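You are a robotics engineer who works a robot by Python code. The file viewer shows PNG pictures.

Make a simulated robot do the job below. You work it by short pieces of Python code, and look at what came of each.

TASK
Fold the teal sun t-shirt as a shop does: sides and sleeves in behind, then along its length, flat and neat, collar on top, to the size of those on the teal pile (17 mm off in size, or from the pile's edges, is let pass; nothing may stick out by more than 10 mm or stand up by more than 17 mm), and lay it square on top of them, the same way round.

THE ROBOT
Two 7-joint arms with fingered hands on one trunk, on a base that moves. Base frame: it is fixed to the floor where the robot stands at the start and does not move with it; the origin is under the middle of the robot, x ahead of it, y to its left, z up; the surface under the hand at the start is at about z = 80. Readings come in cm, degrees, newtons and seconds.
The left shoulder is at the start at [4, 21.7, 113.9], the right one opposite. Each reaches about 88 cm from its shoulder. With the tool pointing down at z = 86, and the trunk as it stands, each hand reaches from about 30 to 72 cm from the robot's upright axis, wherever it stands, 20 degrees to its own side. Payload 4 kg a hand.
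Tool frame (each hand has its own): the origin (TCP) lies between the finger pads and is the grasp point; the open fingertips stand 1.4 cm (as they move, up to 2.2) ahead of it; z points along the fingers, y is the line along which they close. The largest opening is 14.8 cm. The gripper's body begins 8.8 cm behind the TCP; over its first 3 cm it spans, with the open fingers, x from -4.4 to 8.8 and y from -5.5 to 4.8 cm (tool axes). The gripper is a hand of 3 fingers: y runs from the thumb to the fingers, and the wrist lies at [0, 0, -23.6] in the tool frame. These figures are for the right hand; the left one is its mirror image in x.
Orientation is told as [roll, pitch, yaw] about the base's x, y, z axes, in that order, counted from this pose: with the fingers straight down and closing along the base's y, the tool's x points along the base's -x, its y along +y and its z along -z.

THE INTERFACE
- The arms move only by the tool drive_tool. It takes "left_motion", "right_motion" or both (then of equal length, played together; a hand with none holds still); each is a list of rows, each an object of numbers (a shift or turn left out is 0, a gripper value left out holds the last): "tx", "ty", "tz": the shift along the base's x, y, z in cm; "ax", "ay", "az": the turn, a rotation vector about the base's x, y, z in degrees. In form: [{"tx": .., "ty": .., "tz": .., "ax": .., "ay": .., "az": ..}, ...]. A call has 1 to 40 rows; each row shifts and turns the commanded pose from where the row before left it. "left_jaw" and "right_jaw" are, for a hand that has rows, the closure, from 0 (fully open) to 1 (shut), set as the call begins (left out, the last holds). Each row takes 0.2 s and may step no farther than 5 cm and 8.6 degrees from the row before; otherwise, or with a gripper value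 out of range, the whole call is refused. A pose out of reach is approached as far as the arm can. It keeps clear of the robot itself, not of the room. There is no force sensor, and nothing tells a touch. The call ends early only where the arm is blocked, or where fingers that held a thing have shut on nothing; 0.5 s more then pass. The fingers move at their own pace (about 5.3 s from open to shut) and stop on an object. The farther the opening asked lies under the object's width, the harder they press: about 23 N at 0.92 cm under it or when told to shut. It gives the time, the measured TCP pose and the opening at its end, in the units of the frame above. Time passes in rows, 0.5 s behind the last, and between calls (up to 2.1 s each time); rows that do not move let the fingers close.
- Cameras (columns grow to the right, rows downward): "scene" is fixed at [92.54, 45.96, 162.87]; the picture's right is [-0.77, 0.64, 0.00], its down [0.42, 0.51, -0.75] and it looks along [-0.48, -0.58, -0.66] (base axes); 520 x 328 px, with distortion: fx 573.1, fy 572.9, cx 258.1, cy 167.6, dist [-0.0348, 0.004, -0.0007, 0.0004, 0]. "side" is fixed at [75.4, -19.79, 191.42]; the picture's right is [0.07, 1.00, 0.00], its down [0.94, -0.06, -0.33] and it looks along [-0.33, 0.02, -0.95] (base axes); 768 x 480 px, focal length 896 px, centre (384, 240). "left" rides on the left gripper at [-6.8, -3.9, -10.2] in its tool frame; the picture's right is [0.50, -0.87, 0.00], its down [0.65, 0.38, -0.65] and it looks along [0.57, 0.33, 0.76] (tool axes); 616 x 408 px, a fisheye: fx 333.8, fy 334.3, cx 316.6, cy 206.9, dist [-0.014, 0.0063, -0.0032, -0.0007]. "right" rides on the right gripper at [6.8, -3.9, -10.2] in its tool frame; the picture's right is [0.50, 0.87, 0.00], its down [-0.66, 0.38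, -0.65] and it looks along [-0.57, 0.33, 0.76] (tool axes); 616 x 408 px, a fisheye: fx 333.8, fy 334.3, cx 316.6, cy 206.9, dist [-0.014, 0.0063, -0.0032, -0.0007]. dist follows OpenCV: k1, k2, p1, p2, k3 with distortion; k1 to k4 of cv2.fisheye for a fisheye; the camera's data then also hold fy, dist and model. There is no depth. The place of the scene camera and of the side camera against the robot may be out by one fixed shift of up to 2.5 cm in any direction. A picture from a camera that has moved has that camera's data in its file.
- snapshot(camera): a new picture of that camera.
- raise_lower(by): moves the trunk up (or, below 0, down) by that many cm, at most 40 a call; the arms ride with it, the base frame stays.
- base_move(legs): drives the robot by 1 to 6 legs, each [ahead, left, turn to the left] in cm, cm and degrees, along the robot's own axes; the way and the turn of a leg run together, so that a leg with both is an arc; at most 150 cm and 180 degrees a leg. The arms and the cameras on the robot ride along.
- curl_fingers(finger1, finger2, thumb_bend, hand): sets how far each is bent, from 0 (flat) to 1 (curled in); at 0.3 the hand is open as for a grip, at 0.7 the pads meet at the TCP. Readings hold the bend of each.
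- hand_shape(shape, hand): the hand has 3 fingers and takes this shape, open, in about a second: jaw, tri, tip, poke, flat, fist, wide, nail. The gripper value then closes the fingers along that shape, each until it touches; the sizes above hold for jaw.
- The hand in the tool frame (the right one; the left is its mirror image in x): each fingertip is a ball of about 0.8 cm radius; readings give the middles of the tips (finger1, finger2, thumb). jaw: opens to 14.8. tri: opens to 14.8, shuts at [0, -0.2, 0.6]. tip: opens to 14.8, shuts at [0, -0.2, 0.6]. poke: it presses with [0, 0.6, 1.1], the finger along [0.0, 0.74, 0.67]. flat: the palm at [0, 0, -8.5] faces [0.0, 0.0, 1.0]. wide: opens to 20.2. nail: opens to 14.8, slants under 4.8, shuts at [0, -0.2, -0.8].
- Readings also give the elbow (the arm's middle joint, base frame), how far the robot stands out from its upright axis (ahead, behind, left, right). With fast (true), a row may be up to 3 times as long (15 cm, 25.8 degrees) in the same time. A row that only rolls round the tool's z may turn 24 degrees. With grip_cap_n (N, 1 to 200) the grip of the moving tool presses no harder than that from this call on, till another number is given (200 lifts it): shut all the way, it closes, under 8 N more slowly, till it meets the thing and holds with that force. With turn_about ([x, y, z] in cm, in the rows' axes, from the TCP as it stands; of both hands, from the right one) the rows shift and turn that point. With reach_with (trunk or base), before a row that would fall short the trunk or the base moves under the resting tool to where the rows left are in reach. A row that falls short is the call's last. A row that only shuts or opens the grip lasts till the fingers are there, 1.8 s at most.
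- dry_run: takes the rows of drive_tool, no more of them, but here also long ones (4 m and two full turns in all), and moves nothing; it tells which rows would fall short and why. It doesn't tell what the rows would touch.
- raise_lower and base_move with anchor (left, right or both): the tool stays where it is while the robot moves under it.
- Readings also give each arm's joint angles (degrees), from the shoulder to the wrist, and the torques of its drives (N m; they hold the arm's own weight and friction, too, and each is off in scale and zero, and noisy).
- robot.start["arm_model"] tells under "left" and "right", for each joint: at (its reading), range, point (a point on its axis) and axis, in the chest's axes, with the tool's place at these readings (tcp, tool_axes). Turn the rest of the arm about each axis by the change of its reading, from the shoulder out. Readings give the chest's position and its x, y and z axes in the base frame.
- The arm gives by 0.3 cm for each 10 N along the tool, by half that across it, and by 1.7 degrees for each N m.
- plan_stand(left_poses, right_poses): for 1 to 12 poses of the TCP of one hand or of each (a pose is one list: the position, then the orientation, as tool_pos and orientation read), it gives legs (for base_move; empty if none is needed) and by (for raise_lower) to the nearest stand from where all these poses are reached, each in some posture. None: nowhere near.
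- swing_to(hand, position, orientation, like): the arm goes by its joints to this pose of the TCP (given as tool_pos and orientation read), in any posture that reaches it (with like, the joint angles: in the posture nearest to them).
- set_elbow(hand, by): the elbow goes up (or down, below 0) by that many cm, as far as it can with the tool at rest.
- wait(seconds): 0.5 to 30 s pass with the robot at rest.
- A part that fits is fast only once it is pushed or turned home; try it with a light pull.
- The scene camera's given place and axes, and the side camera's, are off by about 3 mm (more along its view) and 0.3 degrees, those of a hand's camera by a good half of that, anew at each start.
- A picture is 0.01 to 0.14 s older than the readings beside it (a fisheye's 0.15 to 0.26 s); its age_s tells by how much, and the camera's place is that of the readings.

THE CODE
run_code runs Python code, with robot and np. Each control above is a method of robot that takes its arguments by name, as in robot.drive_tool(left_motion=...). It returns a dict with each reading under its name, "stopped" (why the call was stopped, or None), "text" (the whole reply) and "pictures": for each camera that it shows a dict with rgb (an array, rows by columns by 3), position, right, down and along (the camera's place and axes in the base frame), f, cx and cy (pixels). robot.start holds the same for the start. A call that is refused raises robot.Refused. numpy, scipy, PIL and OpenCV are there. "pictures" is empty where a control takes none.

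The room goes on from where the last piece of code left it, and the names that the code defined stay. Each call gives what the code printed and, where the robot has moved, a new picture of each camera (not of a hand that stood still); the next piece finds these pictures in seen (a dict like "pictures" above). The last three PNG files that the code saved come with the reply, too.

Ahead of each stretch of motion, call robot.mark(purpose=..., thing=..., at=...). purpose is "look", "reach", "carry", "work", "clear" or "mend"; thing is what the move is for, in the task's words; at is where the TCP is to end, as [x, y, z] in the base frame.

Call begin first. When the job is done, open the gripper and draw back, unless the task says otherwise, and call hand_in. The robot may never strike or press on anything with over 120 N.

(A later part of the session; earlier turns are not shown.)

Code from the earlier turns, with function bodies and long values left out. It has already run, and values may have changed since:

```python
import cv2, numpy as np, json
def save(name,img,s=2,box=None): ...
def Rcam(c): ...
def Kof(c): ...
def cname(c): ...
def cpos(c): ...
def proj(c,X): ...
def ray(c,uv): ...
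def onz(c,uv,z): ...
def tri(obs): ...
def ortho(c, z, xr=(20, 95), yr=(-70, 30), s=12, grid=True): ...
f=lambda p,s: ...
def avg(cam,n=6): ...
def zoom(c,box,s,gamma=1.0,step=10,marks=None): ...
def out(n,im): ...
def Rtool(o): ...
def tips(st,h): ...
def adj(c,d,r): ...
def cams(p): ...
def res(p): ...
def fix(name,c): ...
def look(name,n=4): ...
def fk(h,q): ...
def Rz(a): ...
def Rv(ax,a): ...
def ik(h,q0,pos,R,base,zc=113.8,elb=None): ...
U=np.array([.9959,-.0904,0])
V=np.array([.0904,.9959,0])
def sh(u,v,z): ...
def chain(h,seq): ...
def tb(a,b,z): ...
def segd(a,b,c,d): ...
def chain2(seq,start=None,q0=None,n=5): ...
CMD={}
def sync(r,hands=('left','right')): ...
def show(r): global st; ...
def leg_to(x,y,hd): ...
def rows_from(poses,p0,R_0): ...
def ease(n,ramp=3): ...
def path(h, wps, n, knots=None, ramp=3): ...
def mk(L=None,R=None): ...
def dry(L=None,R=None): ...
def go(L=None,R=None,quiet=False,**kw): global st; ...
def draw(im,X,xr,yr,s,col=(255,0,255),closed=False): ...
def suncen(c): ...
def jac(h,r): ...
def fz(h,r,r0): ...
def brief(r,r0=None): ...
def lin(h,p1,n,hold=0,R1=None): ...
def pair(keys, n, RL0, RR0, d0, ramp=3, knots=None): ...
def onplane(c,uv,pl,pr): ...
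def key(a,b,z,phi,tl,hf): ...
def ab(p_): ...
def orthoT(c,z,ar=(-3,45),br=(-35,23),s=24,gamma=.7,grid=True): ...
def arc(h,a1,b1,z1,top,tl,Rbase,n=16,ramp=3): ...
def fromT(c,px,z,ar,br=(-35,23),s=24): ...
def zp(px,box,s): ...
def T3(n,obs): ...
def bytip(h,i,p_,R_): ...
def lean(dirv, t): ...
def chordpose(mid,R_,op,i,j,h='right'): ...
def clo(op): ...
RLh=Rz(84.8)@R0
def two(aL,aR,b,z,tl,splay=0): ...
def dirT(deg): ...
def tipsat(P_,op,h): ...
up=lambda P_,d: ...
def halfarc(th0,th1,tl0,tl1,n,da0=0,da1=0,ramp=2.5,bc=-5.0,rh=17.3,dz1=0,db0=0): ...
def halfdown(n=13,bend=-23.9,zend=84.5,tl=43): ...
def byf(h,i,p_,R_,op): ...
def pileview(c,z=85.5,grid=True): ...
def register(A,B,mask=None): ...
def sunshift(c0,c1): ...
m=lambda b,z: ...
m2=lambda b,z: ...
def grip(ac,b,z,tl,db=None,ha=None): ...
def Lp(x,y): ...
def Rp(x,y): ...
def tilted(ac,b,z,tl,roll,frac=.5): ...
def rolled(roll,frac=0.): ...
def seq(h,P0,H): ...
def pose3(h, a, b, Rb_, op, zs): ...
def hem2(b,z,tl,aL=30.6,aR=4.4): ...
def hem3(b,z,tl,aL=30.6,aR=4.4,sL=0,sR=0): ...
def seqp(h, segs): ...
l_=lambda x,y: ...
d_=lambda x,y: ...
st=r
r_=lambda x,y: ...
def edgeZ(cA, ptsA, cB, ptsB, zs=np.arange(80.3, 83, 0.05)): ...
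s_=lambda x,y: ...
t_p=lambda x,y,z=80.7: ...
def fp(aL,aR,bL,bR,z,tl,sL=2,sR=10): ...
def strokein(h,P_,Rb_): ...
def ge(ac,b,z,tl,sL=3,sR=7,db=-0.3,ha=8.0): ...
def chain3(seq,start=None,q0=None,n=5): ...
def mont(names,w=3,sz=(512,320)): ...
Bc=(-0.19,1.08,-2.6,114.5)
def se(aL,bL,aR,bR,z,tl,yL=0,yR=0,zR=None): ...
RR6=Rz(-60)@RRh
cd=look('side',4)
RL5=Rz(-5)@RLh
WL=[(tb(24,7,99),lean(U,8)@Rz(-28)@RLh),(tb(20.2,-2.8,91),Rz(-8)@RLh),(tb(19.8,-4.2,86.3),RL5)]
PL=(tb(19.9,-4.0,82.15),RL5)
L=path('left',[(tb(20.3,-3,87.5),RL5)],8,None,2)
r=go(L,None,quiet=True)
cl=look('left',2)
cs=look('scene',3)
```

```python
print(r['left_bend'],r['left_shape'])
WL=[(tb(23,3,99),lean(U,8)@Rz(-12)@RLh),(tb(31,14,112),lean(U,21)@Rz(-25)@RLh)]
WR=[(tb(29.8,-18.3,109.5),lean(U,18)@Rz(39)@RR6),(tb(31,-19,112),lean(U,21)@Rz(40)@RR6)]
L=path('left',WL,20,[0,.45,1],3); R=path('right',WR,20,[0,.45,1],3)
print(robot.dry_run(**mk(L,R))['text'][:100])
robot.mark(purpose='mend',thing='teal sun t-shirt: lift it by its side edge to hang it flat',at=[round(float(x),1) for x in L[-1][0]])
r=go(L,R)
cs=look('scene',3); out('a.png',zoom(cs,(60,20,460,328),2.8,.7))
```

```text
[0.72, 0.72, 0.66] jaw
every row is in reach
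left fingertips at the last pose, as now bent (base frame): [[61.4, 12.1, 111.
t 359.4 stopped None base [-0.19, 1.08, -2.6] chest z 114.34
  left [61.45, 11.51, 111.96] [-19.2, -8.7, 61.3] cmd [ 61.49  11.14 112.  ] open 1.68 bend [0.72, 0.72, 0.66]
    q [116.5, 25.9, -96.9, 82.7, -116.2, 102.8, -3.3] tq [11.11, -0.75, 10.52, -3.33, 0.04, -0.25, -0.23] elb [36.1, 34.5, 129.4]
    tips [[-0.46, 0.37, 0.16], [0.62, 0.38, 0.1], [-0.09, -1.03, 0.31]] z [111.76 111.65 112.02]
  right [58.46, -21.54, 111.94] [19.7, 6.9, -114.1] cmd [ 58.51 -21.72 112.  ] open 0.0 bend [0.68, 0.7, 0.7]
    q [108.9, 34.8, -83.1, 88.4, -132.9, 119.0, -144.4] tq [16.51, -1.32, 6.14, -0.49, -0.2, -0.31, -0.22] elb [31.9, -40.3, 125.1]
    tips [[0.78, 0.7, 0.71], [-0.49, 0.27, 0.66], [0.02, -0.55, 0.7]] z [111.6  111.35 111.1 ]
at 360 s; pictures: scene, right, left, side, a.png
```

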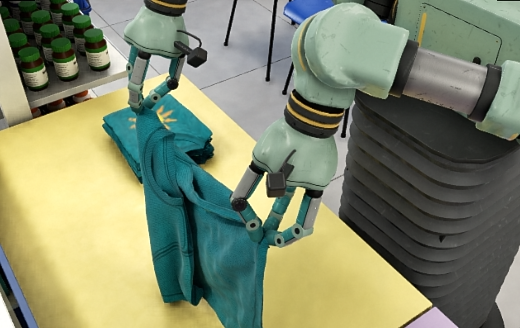

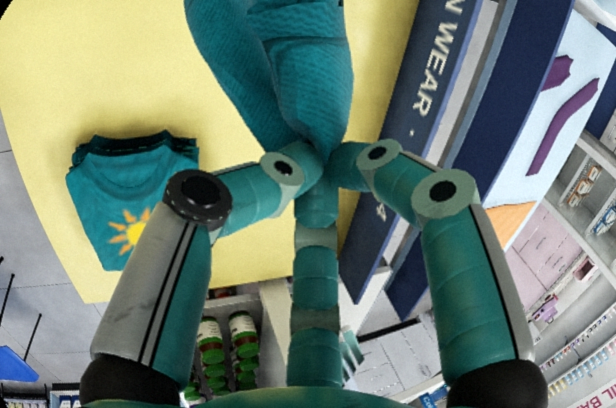

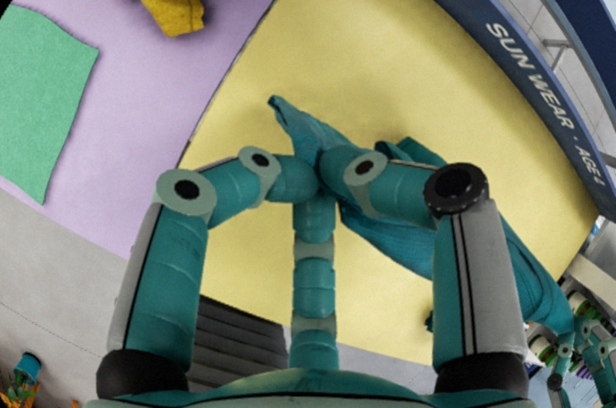

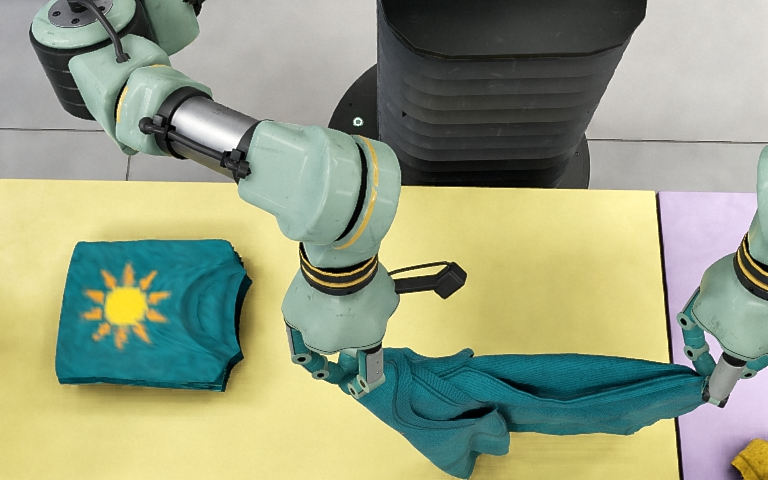

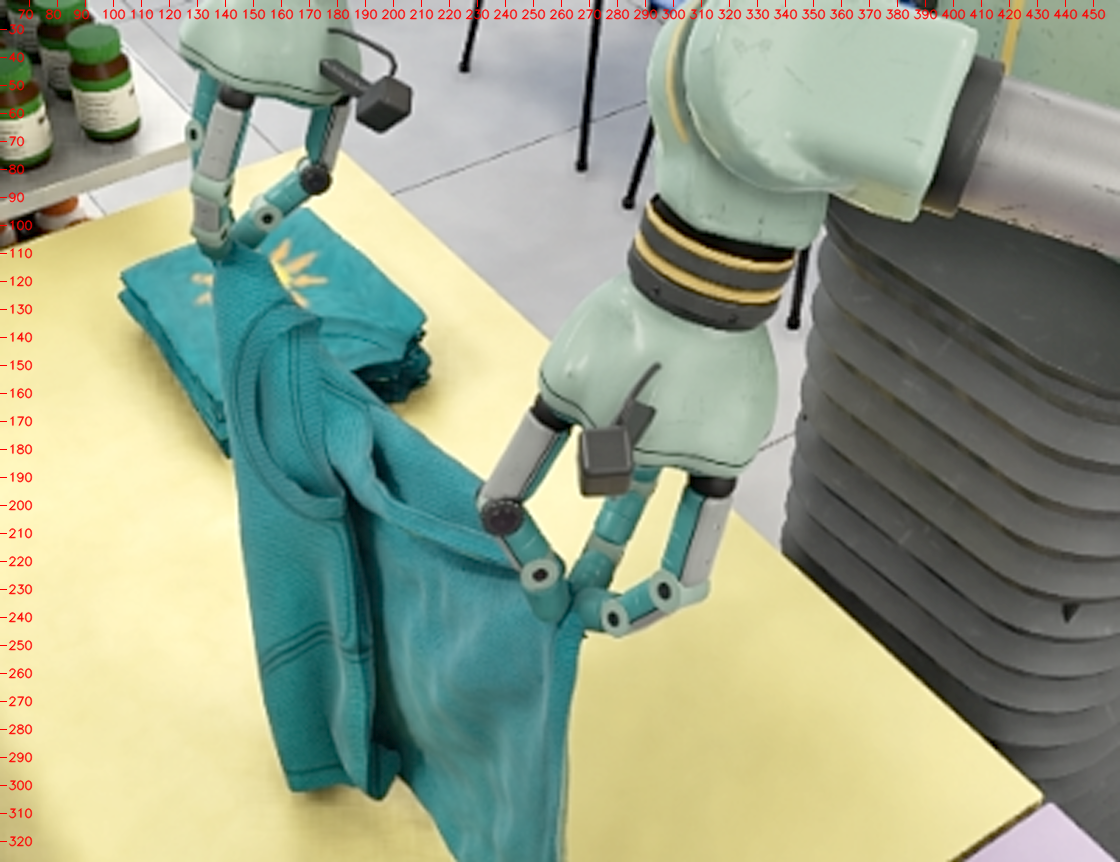

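```python
def RRq(y,tl,ib): return lean(U,tl)@lean(V,ib)@Rz(y)@RR6
def RLq(y,tl,ib): return lean(U,tl)@lean(-V,ib)@Rz(y)@RLh
WL=[(tb(34,14.8,119),RLq(-25,27,3)),(tb(38,15.5,124),RLq(-25,33,7)),(tb(42,16,125),RLq(-25,38,10))]
WR=[(tb(34,-19.3,119),RRq(-18,27,5)),(tb(38,-19.6,124),RRq(-80,33,10)),(tb(42,-19.8,125),RRq(-140,38,15))]
chain3([(str(i),WL[i],WR[i],Bc) for i in range(3)])
L=path('left',WL,28,None,2.5); R=path('right',WR,28,None,2.5)
print(robot.dry_run(**mk(L,R))['text'][:400])
```

```text
0      | l q[ 123.   23. -102.   71. -108.   96.  -10.] e0.0 elb[  2.  33. 133.] r56 | r q[ 122.   33.  -97.   77. -113.  100.  -87.] e0.0 elb[  4. -39. 131.] r54 gap 35
1      | l q[ 125.   20. -105.   57. -100.   89.  -19.] e0.0 elb[  2.  31. 134.] r59 | r q[ 126.   30. -103.   65. -102.   90.  -32.] e0.0 elb[  3. -38. 134.] r58 gap 38
2      | l q[ 123.   17. -107.   47.  -93.   82.  -24.] e0.0 elb[  3.  30. 134.] r61 | r q[ 125.   28. -107.   56.  -91.   80.   22.] e0.0 elb[  4. -36. 133.] r60 gap 40
every row is in reach
left fingertips at the last pose, as now bent (base frame): [[72.6, 12.9, 124.7], [72.2, 12.0, 124.6], [73.5, 11.8, 125.4]]
right fingertips at the last pose, as now bent (base frame): [[69.1, -23.6, 123.7], [69.7, -22.6, 124.5], [70.2, -23.4, 124.7]]
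at 361 s; pictures: scene, side
```

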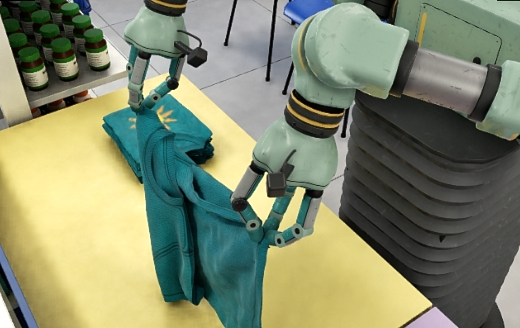

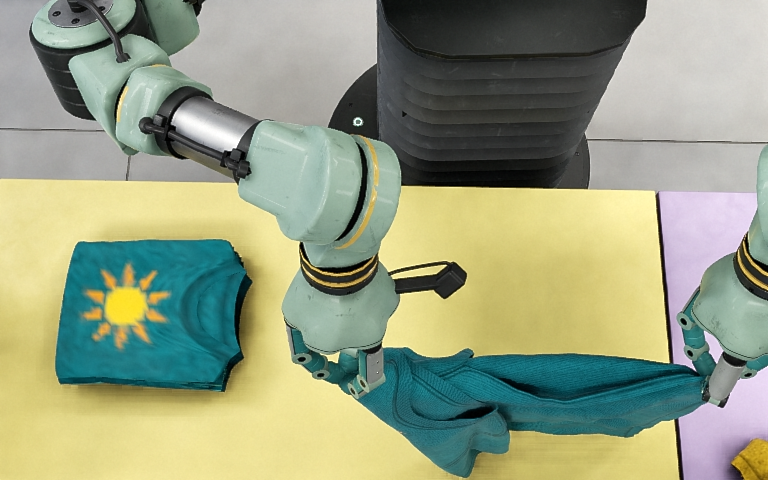

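```python
robot.mark(purpose='mend',thing='teal sun t-shirt: hang it flat over the far side of the table',at=[round(float(x),1) for x in R[-1][0]])
r=go(L,R)
cs=look('scene',3); out('a.png',zoom(cs,(0,0,400,328),2.8,.7))
```

```text
t 367.1 stopped None base [-0.19, 1.08, -2.6] chest z 114.26
  left [72.68, 12.47, 124.99] [-38.3, -7.9, 59.3] cmd [ 72.62  12.14 125.  ] open 1.67 bend [0.73, 0.72, 0.66]
    q [118.7, 19.1, -89.8, 49.7, -111.9, 91.4, -25.0] tq [11.74, -0.45, 7.99, -1.69, 0.04, -0.39, -0.19] elb [36.3, 30.4, 131.4]
    tips [[-0.39, 0.5, 0.01], [0.62, 0.38, 0.1], [-0.09, -1.03, 0.31]] z [124.73 124.59 125.39]
  right [69.48, -23.33, 124.92] [-33.7, -23.9, 77.5] cmd [ 69.39 -23.52 125.  ] open 0.0 bend [0.68, 0.7, 0.7]
    q [105.9, 26.2, -56.5, 57.6, -143.4, 111.5, 10.2] tq [18.66, -0.34, 4.0, 2.1, -0.08, -0.53, -0.23] elb [34.4, -35.9, 125.2]
    tips [[0.9, 0.74, 0.65], [-0.47, 0.41, 0.75], [0.02, -0.55, 0.7]] z [123.69 124.33 124.66]
at 367 s; pictures: scene, right, left, side, a.png
```

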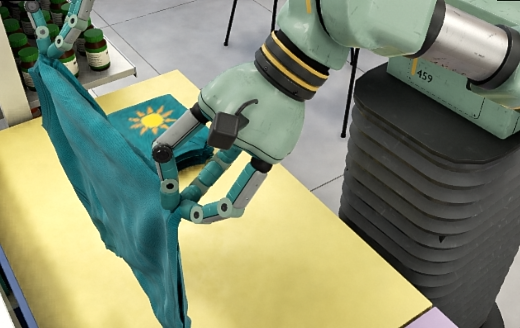

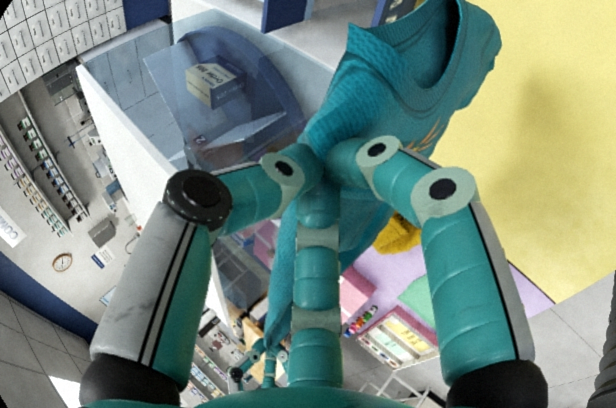

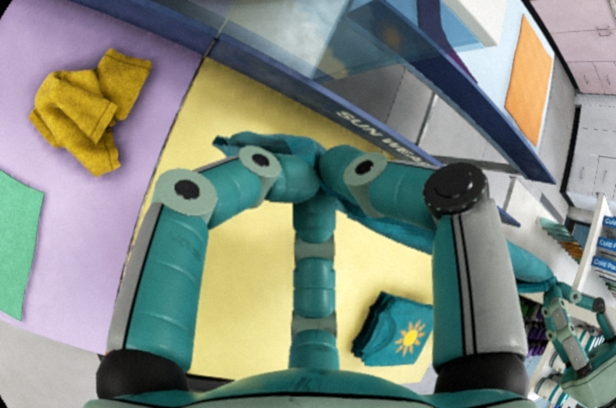

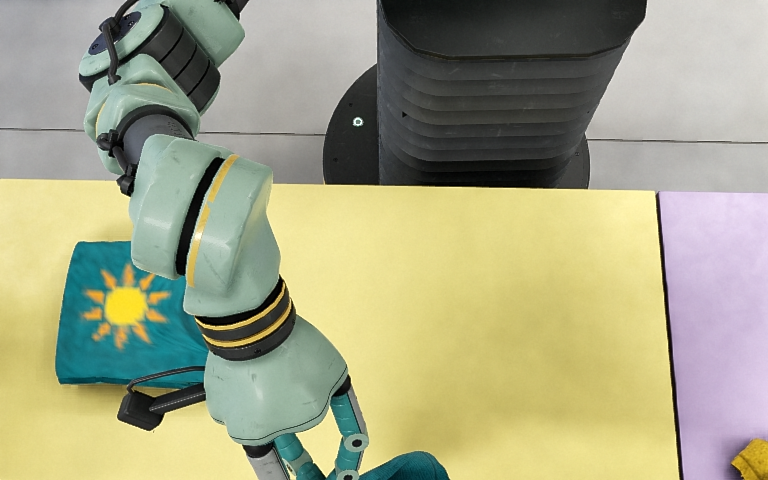

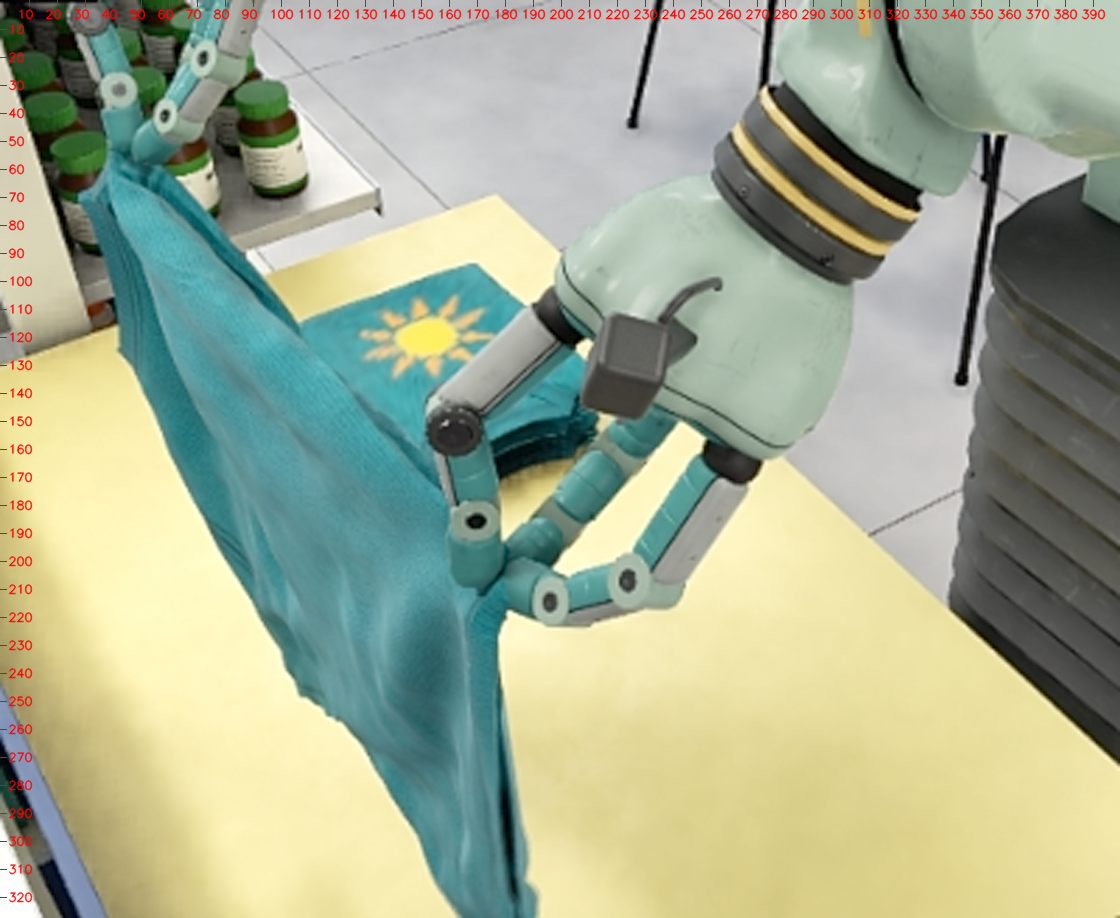

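```python
P=[(39.8,121.2,35),(31.2,113.3,27),(19.5,105,15),(10,96.5,4),(6.5,92.5,-2)]
WL=[(tb(a_,16.2,z_),RLq(-25,t_,9)) for a_,z_,t_ in P]
WR=[(tb(a_+2,-19.9,z_),RRq(-140-2*i,t_,14-i)) for i,(a_,z_,t_) in enumerate(P)]
kn=np.r_[0,np.cumsum([4.6,11.6,14.3,12.7,5.3])]; kn/=kn[-1]
chain3([(str(i),WL[i],WR[i],Bc) for i in range(5)])
L=path('left',WL,34,kn,3); R=path('right',WR,34,kn,3)
d=robot.dry_run(**mk(L,R))['text']; print(d[:400])
if d.startswith('every'):
    robot.mark(purpose='mend',thing='teal sun t-shirt: lay it flat, face down',at=[round(float(x),1) for x in R[-1][0]])
    r=go(L,R)
    cd=look('side',4); cs=look('scene',3); out('a.png',orthoT(cd,80.5,(-3,39),(-32,23),21)); out('b.png',zoom(cs,(100,100,460,328),3,.7))
```

```text
0      | l q[ 121.   22. -103.   60. -101.   83.  -16.] e0.0 elb[  3.  33. 132.] r59 | r q[ 116.   30.  -92.   59. -108.   88.   23.] e0.0 elb[  6. -37. 129.] r59 gap 40
1      | l q[ 121.   33. -105.   87. -103.   83.    0.] e0.0 elb[  1.  39. 131.] r51 | r q[ 121.   41. -106.   87. -101.   81.   44.] e0.0 elb[  2. -43. 129.] r51 gap 40
2      | l q[ 118.   41. -105.  111. -104.   86.   14.] e0.0 elb[ -1.  44. 128.] r42 | r q[ 120.   49. -108.  111. -101.   84.   60.] e0.0 elb[ -1. -48. 127.] r42 gap 40
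3      | l q[ 111.   46. -107.  126. -105.   84.   26.] e0.0 elb[ -2.  46. 124.] r35 | r q[ 113.   54. -110.  126. -103.   82.   74.] e0.0 elb[ -1. -50. 123.] r35 gap 39
4      | l q[ 107.   46. -109.  129. -105.   82.   29.] e0.0 elb[ -1.  46. 121.] r34 | r q[ 108.   54. -112.  129. -104.   82.   79.] e0.0 elb[ -0. -50. 121.] r34 gap 39
every row is in reach
left fingertips at the last pose, as now bent (base frame): [[37.1, 16.4, 92.4], [36.7, 15.5, 92.4], [38.2, 15.3, 92.2]]
right fingertips at the last pose, as now bent (base frame): [[35.0, -20.7, 91.7], [36.0, -19.7, 91.9], [36.5, -20.6, 91.7]]
t 375.8 stopped None base [-0.19, 1.08, -2.6] chest z 114.3
  left [37.28, 15.91, 92.44] [-2.2, 8.9, 59.9] cmd [37.29 15.55 92.5 ] open 1.67 bend [0.72, 0.72, 0.66]
    q [94.2, 48.8, -92.0, 130.8, -113.2, 96.5, 24.9] tq [7.32, -1.06, 9.67, -0.9, 0.29, 0.02, -0.22] elb [32.2, 46.9, 116.2]
    tips [[-0.38, 0.38, 0.14], [0.62, 0.38, 0.1], [-0.09, -1.03, 0.31]] z [92.23 92.42 92.16]
  right [36.08, -20.39, 92.47] [6.4, -7.8, 56.2] cmd [ 36.02 -20.59  92.5 ] open 0.0 bend [0.68, 0.7, 0.7]
    q [65.2, 49.9, -54.0, 130.3, -134.8, 129.7, 60.2] tq [11.93, 3.26, 5.43, 0.74, 0.13, 0.02, -0.27] elb [25.5, -48.0, 105.3]
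    tips [[0.9, 0.74, 0.65], [-0.47, 0.41, 0.75], [0.02, -0.55, 0.7]] z [91.79 91.84 91.72]
at 376 s; pictures: scene, right, left, side, a.png, b.png
```

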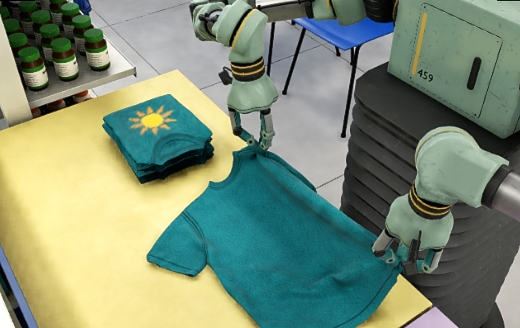

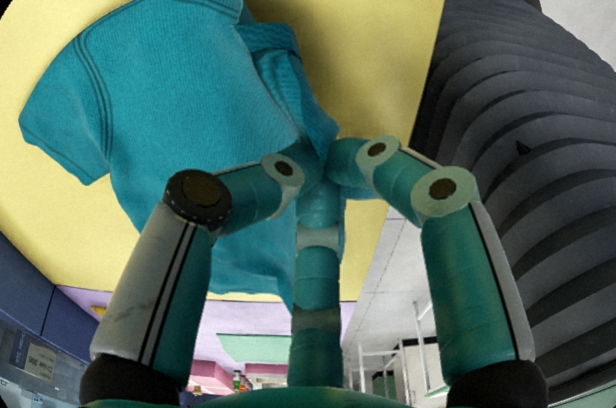

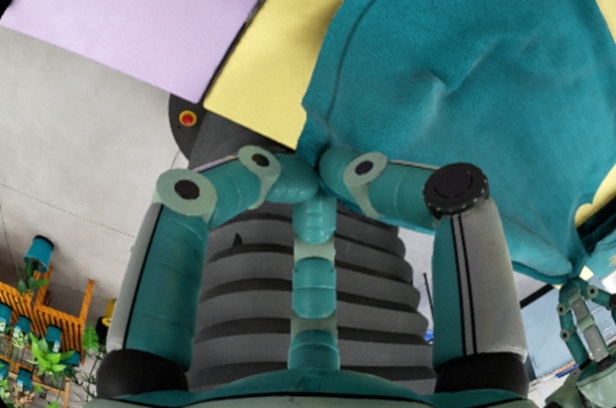

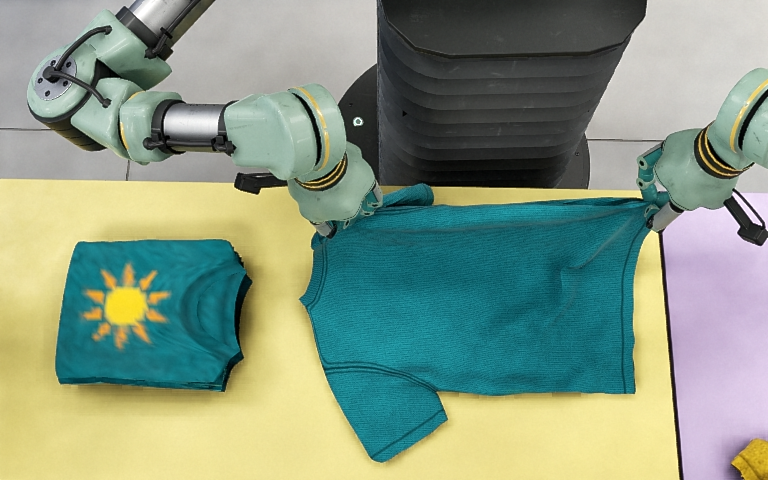

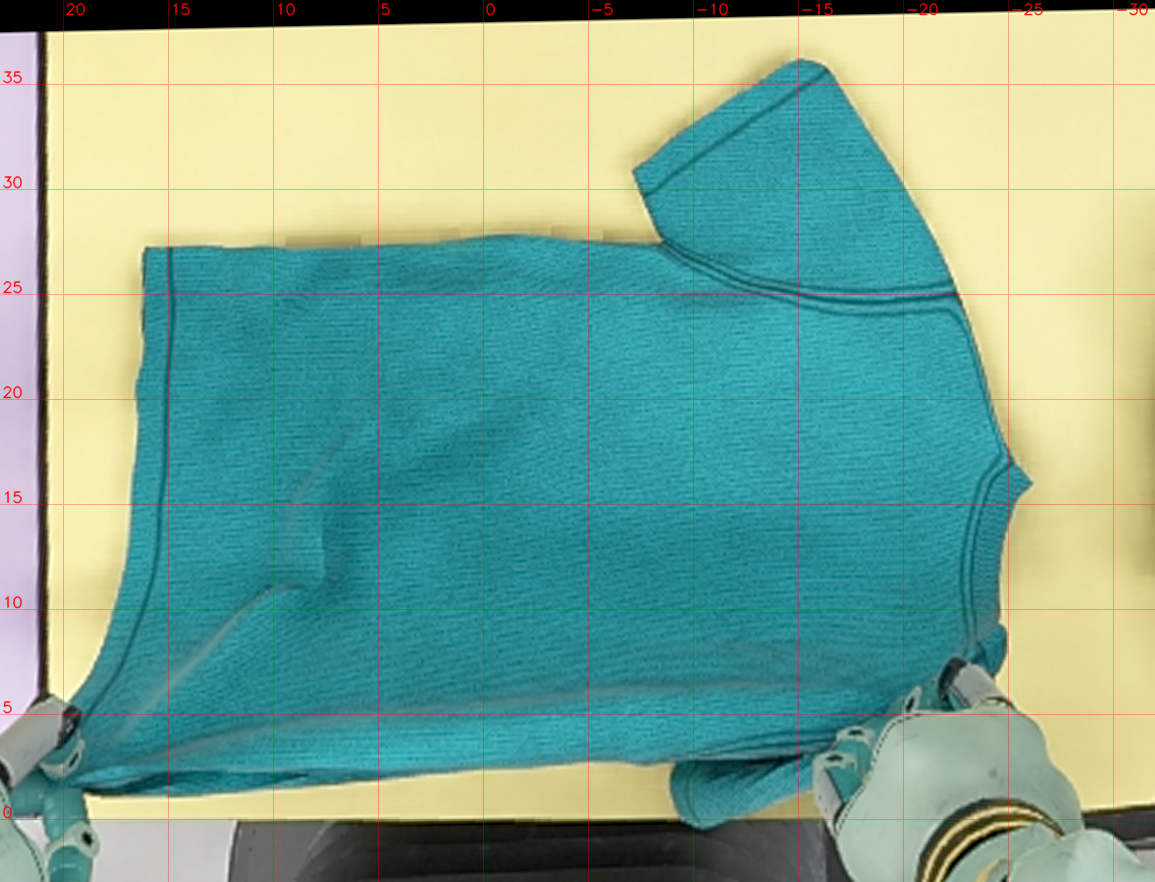

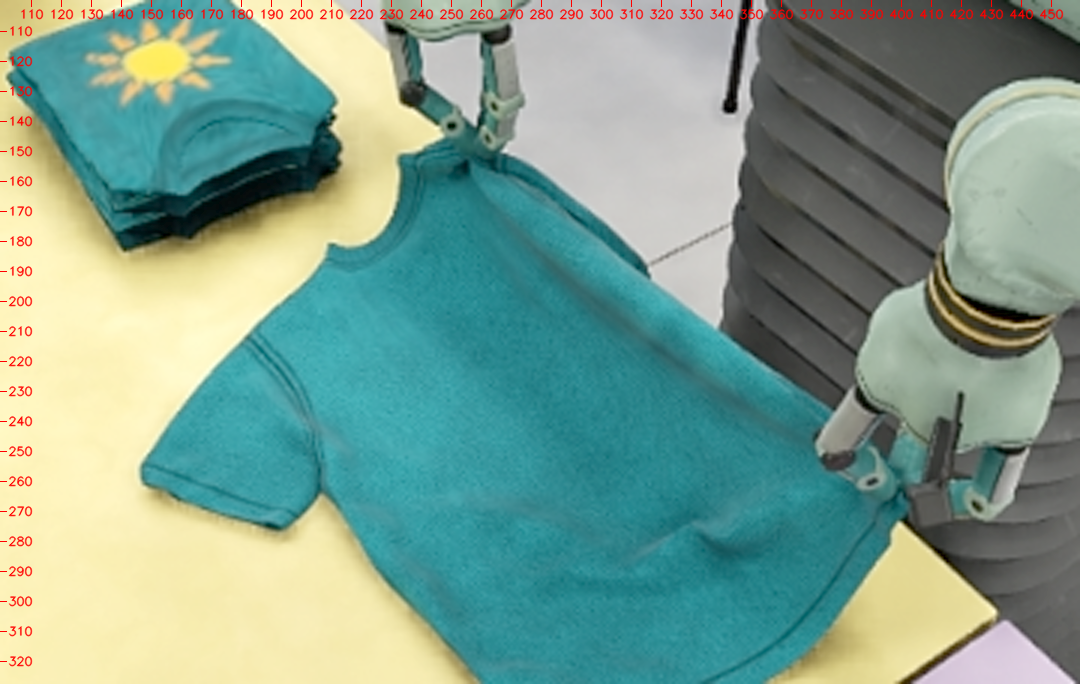

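```python
PLs=[(5.2,89.3,-8),(5.9,85.8,-18),(8.0,83.0,-28)]; PRs=[(6.0,89.3,-8),(5.0,85.8,-18),(6.3,83.0,-28)]
WL=[(tb(a_,16.0,z_),RLq(-25,t_,7)) for a_,z_,t_ in PLs]
WR=[(tb(a_,-20.0,z_),RRq(-148,t_,8)) for a_,z_,t_ in PRs]
L=path('left',WL,16,None,2.5); R=path('right',WR,16,None,2.5)
d=robot.dry_run(**mk(L,R))['text']; print(d[:400])
if d.startswith('every'):
    robot.mark(purpose='work',thing='teal sun t-shirt: fold the near side in behind',at=[round(float(x),1) for x in R[-1][0]])
    r=go(L,R)
    cd=look('side',4); cs=look('scene',3); out('a.png',orthoT(cd,80.8,(-5,39),(-32,23),21)); out('b.png',zoom(cs,(180,120,460,328),4,.7))
```

```text
every row is in reach
left fingertips at the last pose, as now bent (base frame): [[38.6, 16.0, 82.9], [38.2, 15.1, 83.2], [39.5, 14.9, 82.3]]
right fingertips at the last pose, as now bent (base frame): [[32.5, -20.5, 82.8], [33.5, -19.5, 82.5], [33.9, -20.4, 82.1]]
t 379.6 stopped None base [-0.19, 1.08, -2.6] chest z 114.3
  left [38.75, 15.52, 82.97] [23.3, 17.3, 65.1] cmd [38.76 15.21 83.  ] open 1.65 bend [0.72, 0.72, 0.66]
    q [83.9, 37.5, -100.5, 100.7, -101.5, 102.1, 2.3] tq [9.83, 0.4, 10.14, 0.27, 0.62, 0.37, -0.24] elb [36.2, 41.2, 110.6]
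    tips [[-0.47, 0.38, 0.08], [0.62, 0.38, 0.1], [-0.09, -1.03, 0.31]] z [82.9  83.21 82.28]
  right [33.8, -20.3, 83.01] [28.4, 6.7, 56.4] cmd [ 33.82 -20.49  83.  ] open 0.0 bend [0.68, 0.7, 0.7]
    q [58.2, 45.1, -64.9, 109.5, -128.5, 130.3, 49.2] tq [13.33, 3.39, 5.35, 2.69, 0.34, 0.27, -0.2] elb [26.0, -45.6, 100.9]
    tips [[0.9, 0.74, 0.65], [-0.47, 0.41, 0.75], [0.02, -0.55, 0.7]] z [82.9  82.49 82.14]
at 380 s; pictures: scene, right, left, side, a.png, b.png
```

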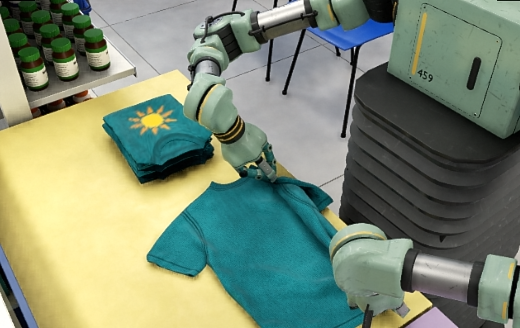

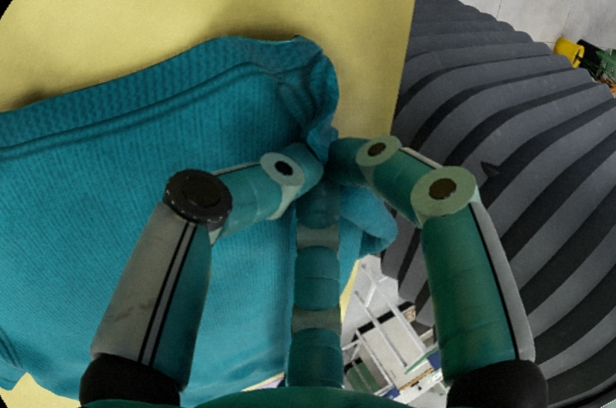

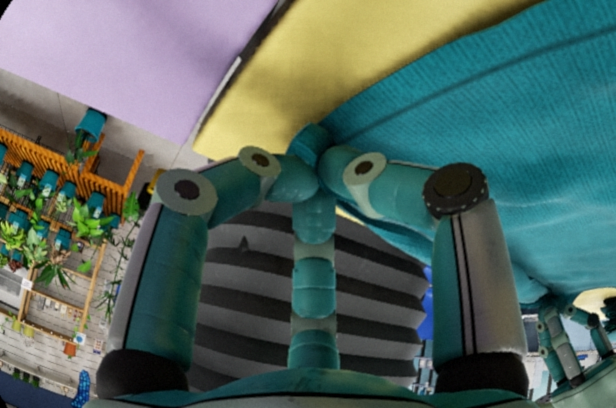

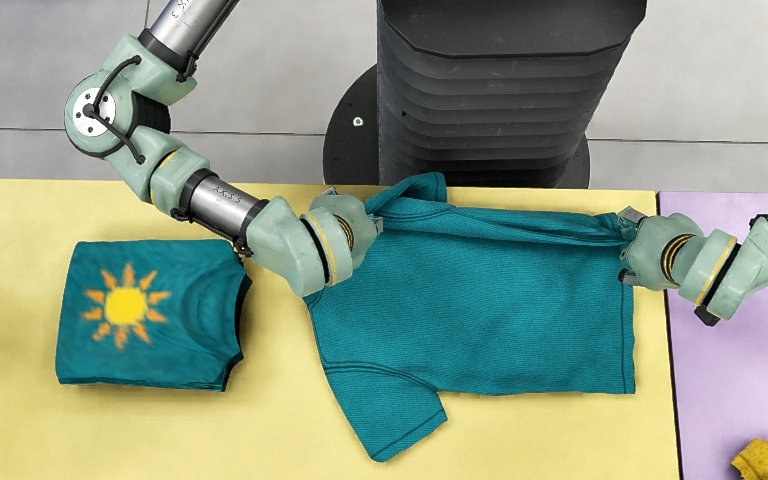

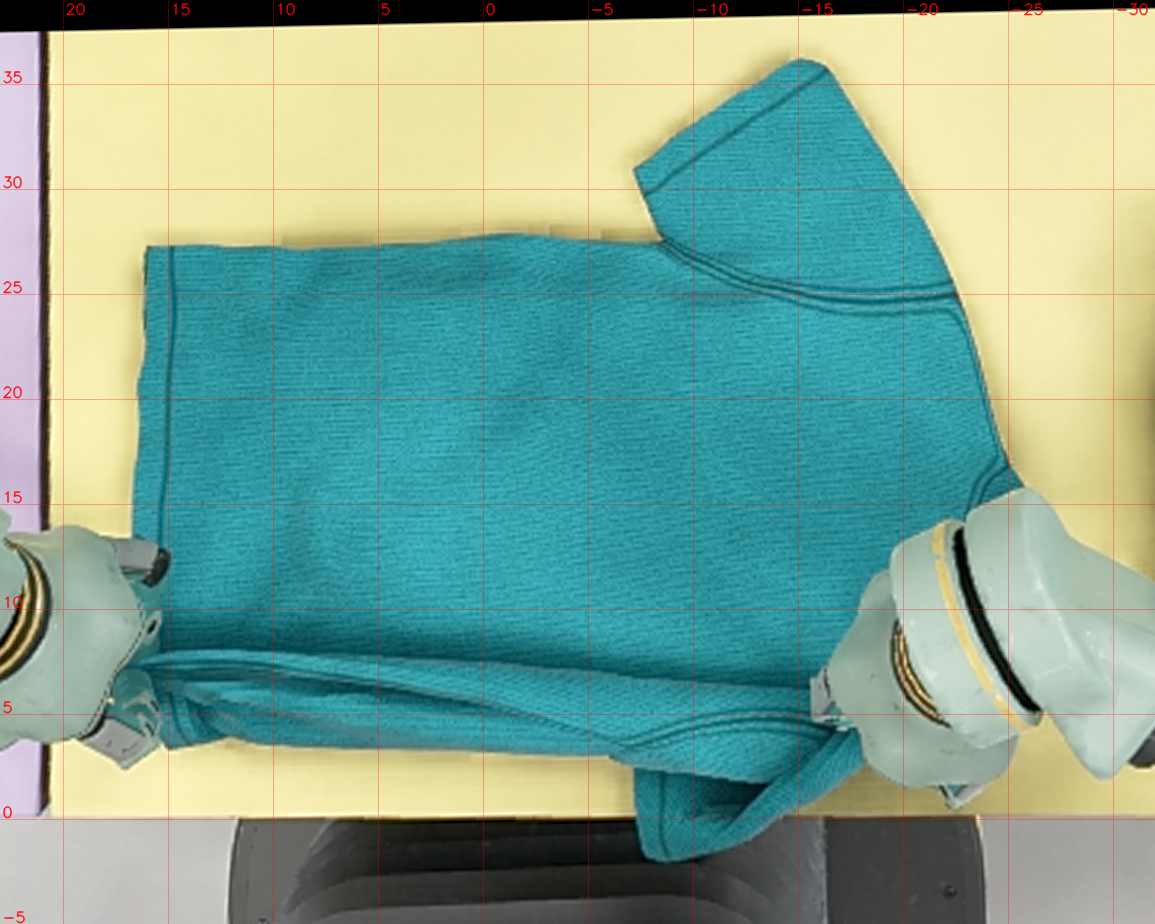

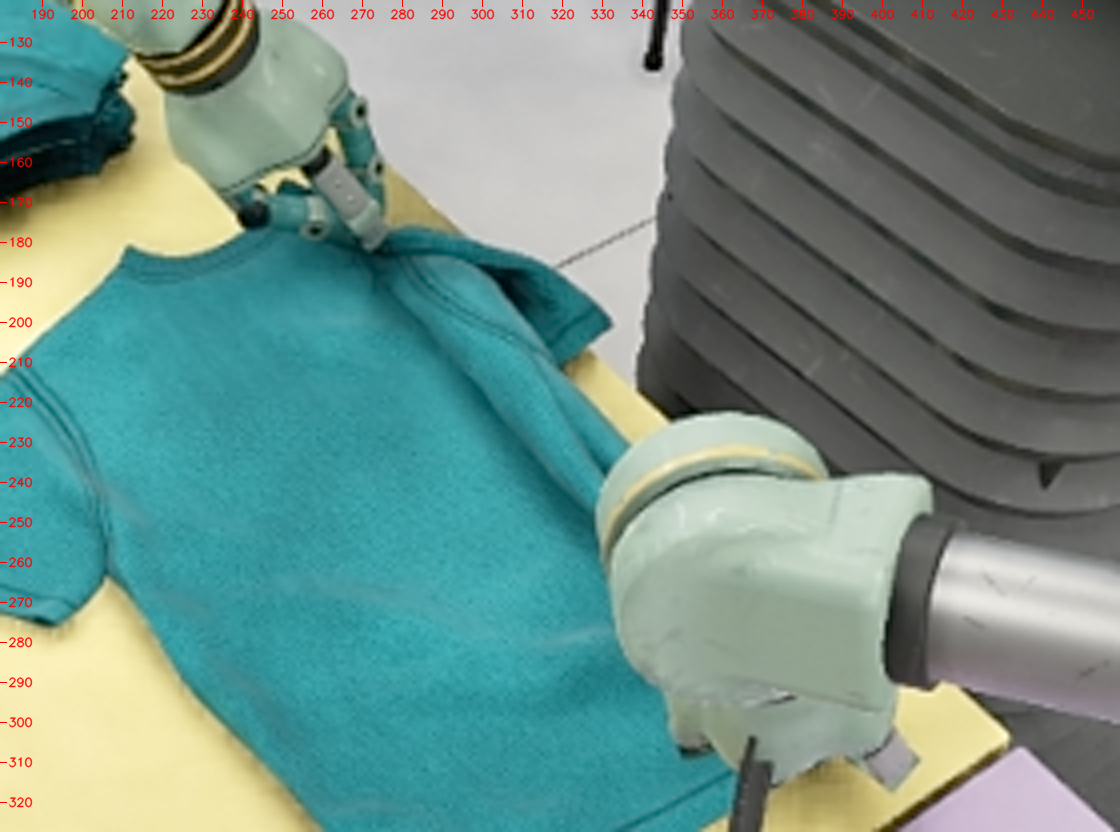

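```python
R=lin('right',CMD['right'][0]+[0,0,-.2],2,6)
robot.mark(purpose='reach',thing='teal sun t-shirt: near cuff',at=[round(float(x),1) for x in tb(2,-11,91)])
r=go(None,R,quiet=True,right_jaw=clo(4.5))
WR=[(tb(7.6,-20.3,86.5),RRq(-146,-22,6)),(tb(5.5,-16.5,91),RRq(-125,-8,3)),(tb(2.5,-12,91),RRq(-100,-2,0))]
R=path('right',WR,14,None,2.5)
d=robot.dry_run(**mk(None,R))['text']; print(d[:400])
if d.startswith('every'):
    r=go(None,R)
    cd=look('side',4); cs=look('scene',3); cr=look('right',2); out('a.png',zoom(cd,(280,140,520,280),5,.7)); out('b.png',zoom(cs,(220,140,380,260),7,.7)); out('c.png',zoom(cr,(60,0,560,330),2.3,.7,20))
```

```text
every row is in reach
right fingertips at the last pose, as now bent (base frame): [[29.9, -15.0, 90.4], [28.5, -9.8, 90.4], [33.6, -11.3, 90.4]]
t 384.8 stopped None base [-0.19, 1.08, -2.6] chest z 114.33
  left [38.72, 15.55, 82.98] [23.3, 17.3, 65.1] cmd [38.76 15.21 83.  ] open 1.65 bend [0.72, 0.72, 0.66]
    q [83.9, 37.5, -100.5, 100.7, -101.5, 102.1, 2.3] tq [9.63, 0.74, 10.47, 0.48, 0.6, 0.23, -0.18] elb [36.2, 41.1, 110.6]
    tips [[-0.47, 0.38, 0.08], [0.62, 0.38, 0.1], [-0.09, -1.03, 0.31]] z [82.91 83.22 82.29]
  right [30.74, -11.97, 90.96] [1.9, -0.3, 104.6] cmd [ 30.75 -12.18  91.  ] open 4.49 bend [0.58, 0.58, 0.58]
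    q [76.5, 31.7, -73.3, 138.7, -137.2, 132.1, 40.1] tq [13.45, 0.39, 4.75, 1.03, 0.07, 0.11, -0.25] elb [34.0, -38.8, 107.6]
    tips [[2.72, 1.62, 0.61], [-2.71, 1.57, 0.64], [0.0, -3.15, 0.53]] z [90.39 90.39 90.33]
at 385 s; pictures: scene, right, side, a.png, b.png, c.png
```

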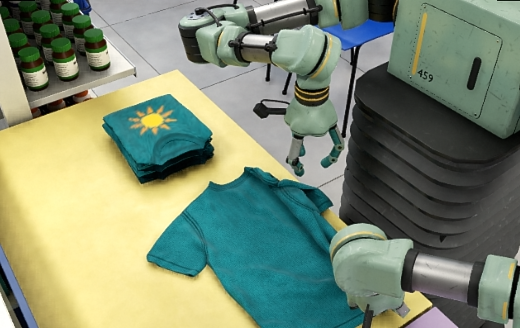

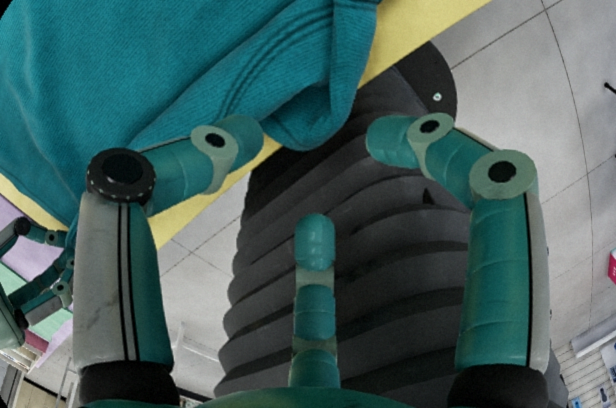

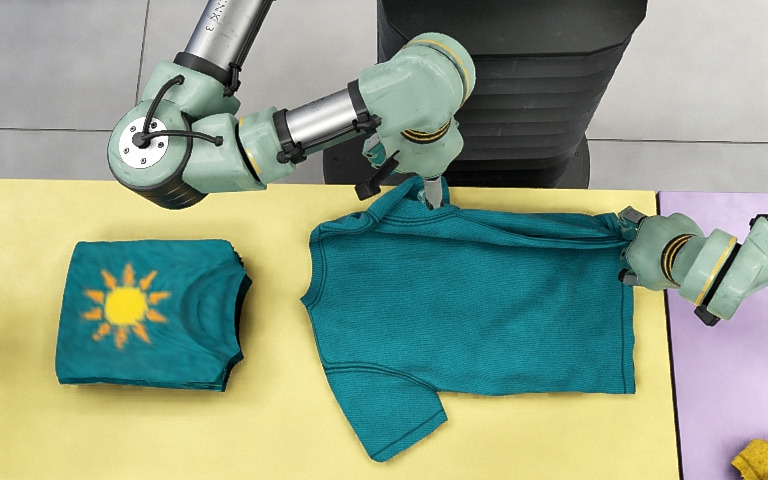

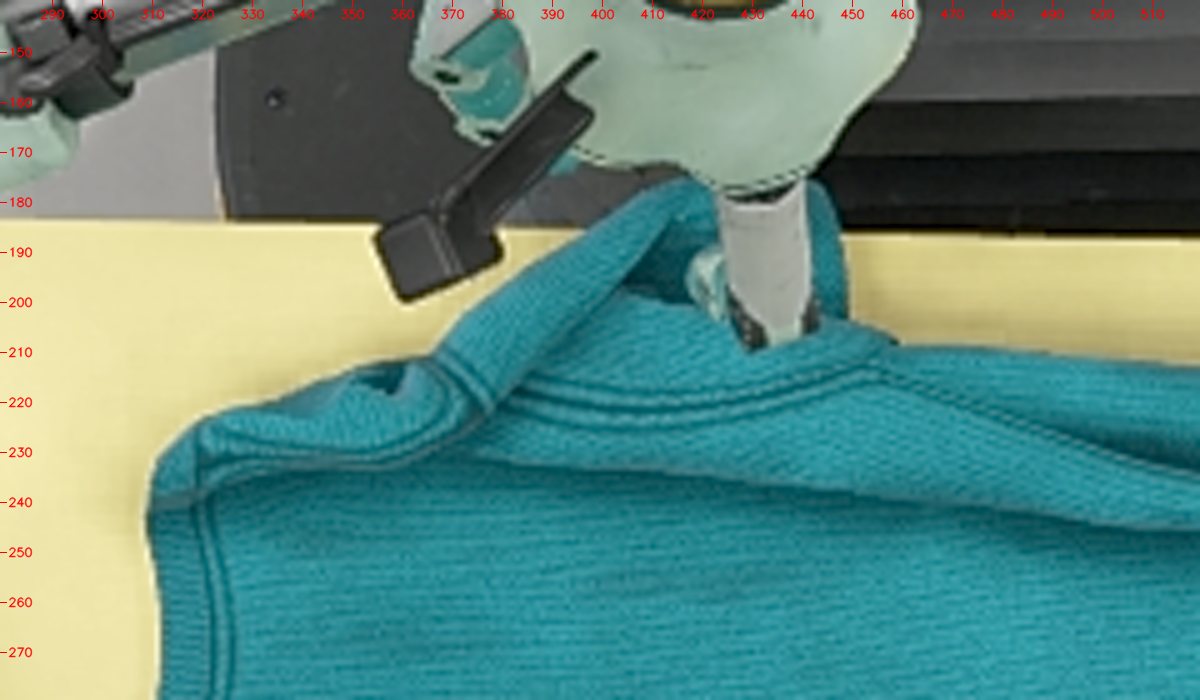

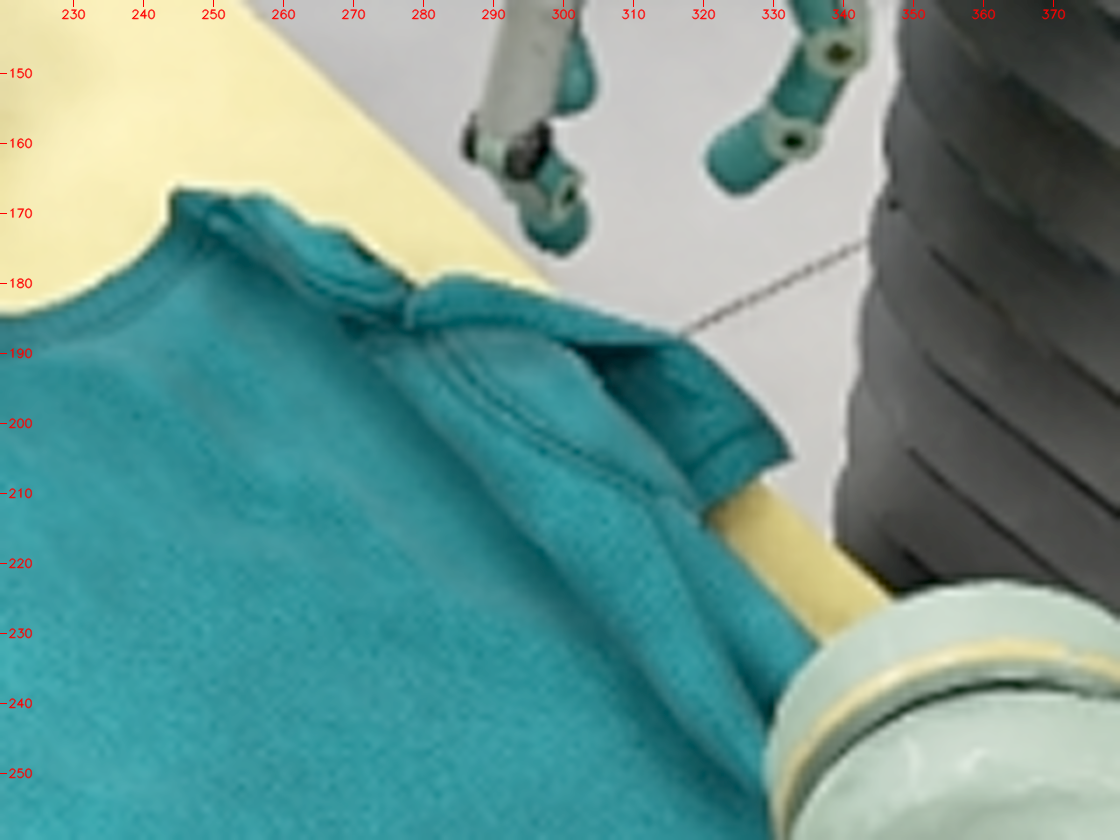

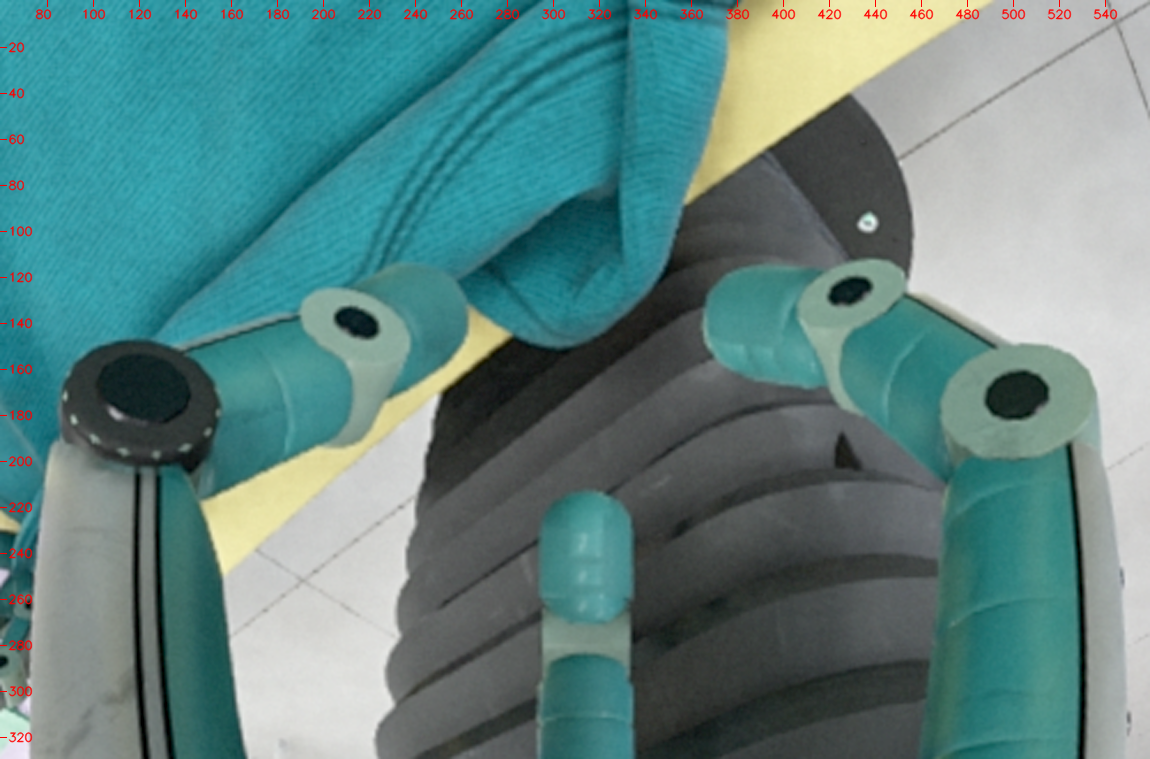

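```python
T3('cuff corner',[(cs,(332.3,205)),(cr,(299,150))])
T3('cuff corner2',[(cs,(332.3,205)),(cd,(443,176))])
T3('ridge top',[(cs,(317,188.5)),(cr,(345,118)),(cd,(415,177))])
T3('sh tip',[(cs,(278,183)),(cd,(373,216))])
T3('armpit',[(cs,(313.5,211)),(cd,(455,214))])
T3('neck base',[(cs,(251,170)),(cd,(321,232))])
T3('pocket',[(cs,(301,189.5)),(cr,(328,82)),(cd,(403,198))])
T3('bellows mark',[(cs,(442,238)),(cr,(428,196))])
for uv in [(322,213),(332.3,205),(327,209)]: print(ab(onz(cs,uv,80.6)).round(1))
for uv in [(449,203),(448,186),(445,178)]: print(ab(onz(cd,uv,80.6)).round(1))
print([ab(p).round(1) for p in tips(st,'right')])
```

```text
cuff corner [-1.44 -7.54 79.68] [0.12, 0.12]
cuff corner2 [-1.76 -7.6  79.61] [0.11, 0.11]
ridge top [ -0.9  -11.82  81.17] [0.12, 0.37, 0.42]
sh tip [  5.23 -16.89  82.28] [0.12, 0.12]
armpit [ 4.71 -6.19 82.74] [0.06, 0.06]
neck base [  7.46 -23.58  82.03] [0.08, 0.08]
pocket [  2.28 -13.04  81.82] [0.06, 0.1, 0.07]
bellows mark [-45.2   -6.66  43.81] [1.14, 1.14]
[ 2.2 -6.3 80.6]
[-0.9 -6.9 80.6]
[ 0.7 -6.6 80.6]
[ 2.4 -6.8 80.6]
[-0.  -7.  80.6]
[-1.2 -7.4 80.6]
[array([  1.8, -14.9,  90.4]), array([ 0.1, -9.8, 90.4]), array([  5.4, -10.7,  90.3])]
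at 385 s; pictures: none, as the robot has not moved
```

```python
RC=lean(U,-4)@Rz(4)@Rz(-100)@RR6
PR=pose3('right',-0.1,-11.3,Rz(4)@Rz(-100)@RR6,3.0,[81.0,81.0,81.15])
print(tipsat(PR,3.0,'right'),ab(PR[0]))
R=path('right',[up(PR,4),PR],12,[0,.6,1],2)
d=robot.dry_run(**mk(None,R))['text']; print(d[:400])
if d.startswith('every'):
    robot.mark(purpose='reach',thing='teal sun t-shirt: near cuff',at=[round(float(x),1) for x in R[-1][0]])
    r=go(None,R,right_jaw=clo(3.0))
    cs=look('scene',3); cr=look('right',2); out('b.png',zoom(cs,(220,140,380,260),7,.7)); out('c.png',zoom(cr,(160,20,480,290),3.4,.6,20))
```

```text
[[ -0.34 -13.59  81.  ]
 [ -1.96  -9.95  81.  ]
 [  2.   -10.37  81.15]] [ -0.12 -11.31  81.65]
right hand would fall short: row 7 (row 7: joint 4 at its end (1 is at the shoulder); short by 0.9 cm and 1.0 degrees; another posture of the arm reaches the last pose; with reach_with the robot looks for a place from which the rows are in reach)
right fingertips at the last pose, as now bent (base frame): [[27.6, -14.1, 81.0], [25.9, -9.0, 81.0], [31.2, -10.1, 81.2]]
at 385 s; pictures: scene, side
```

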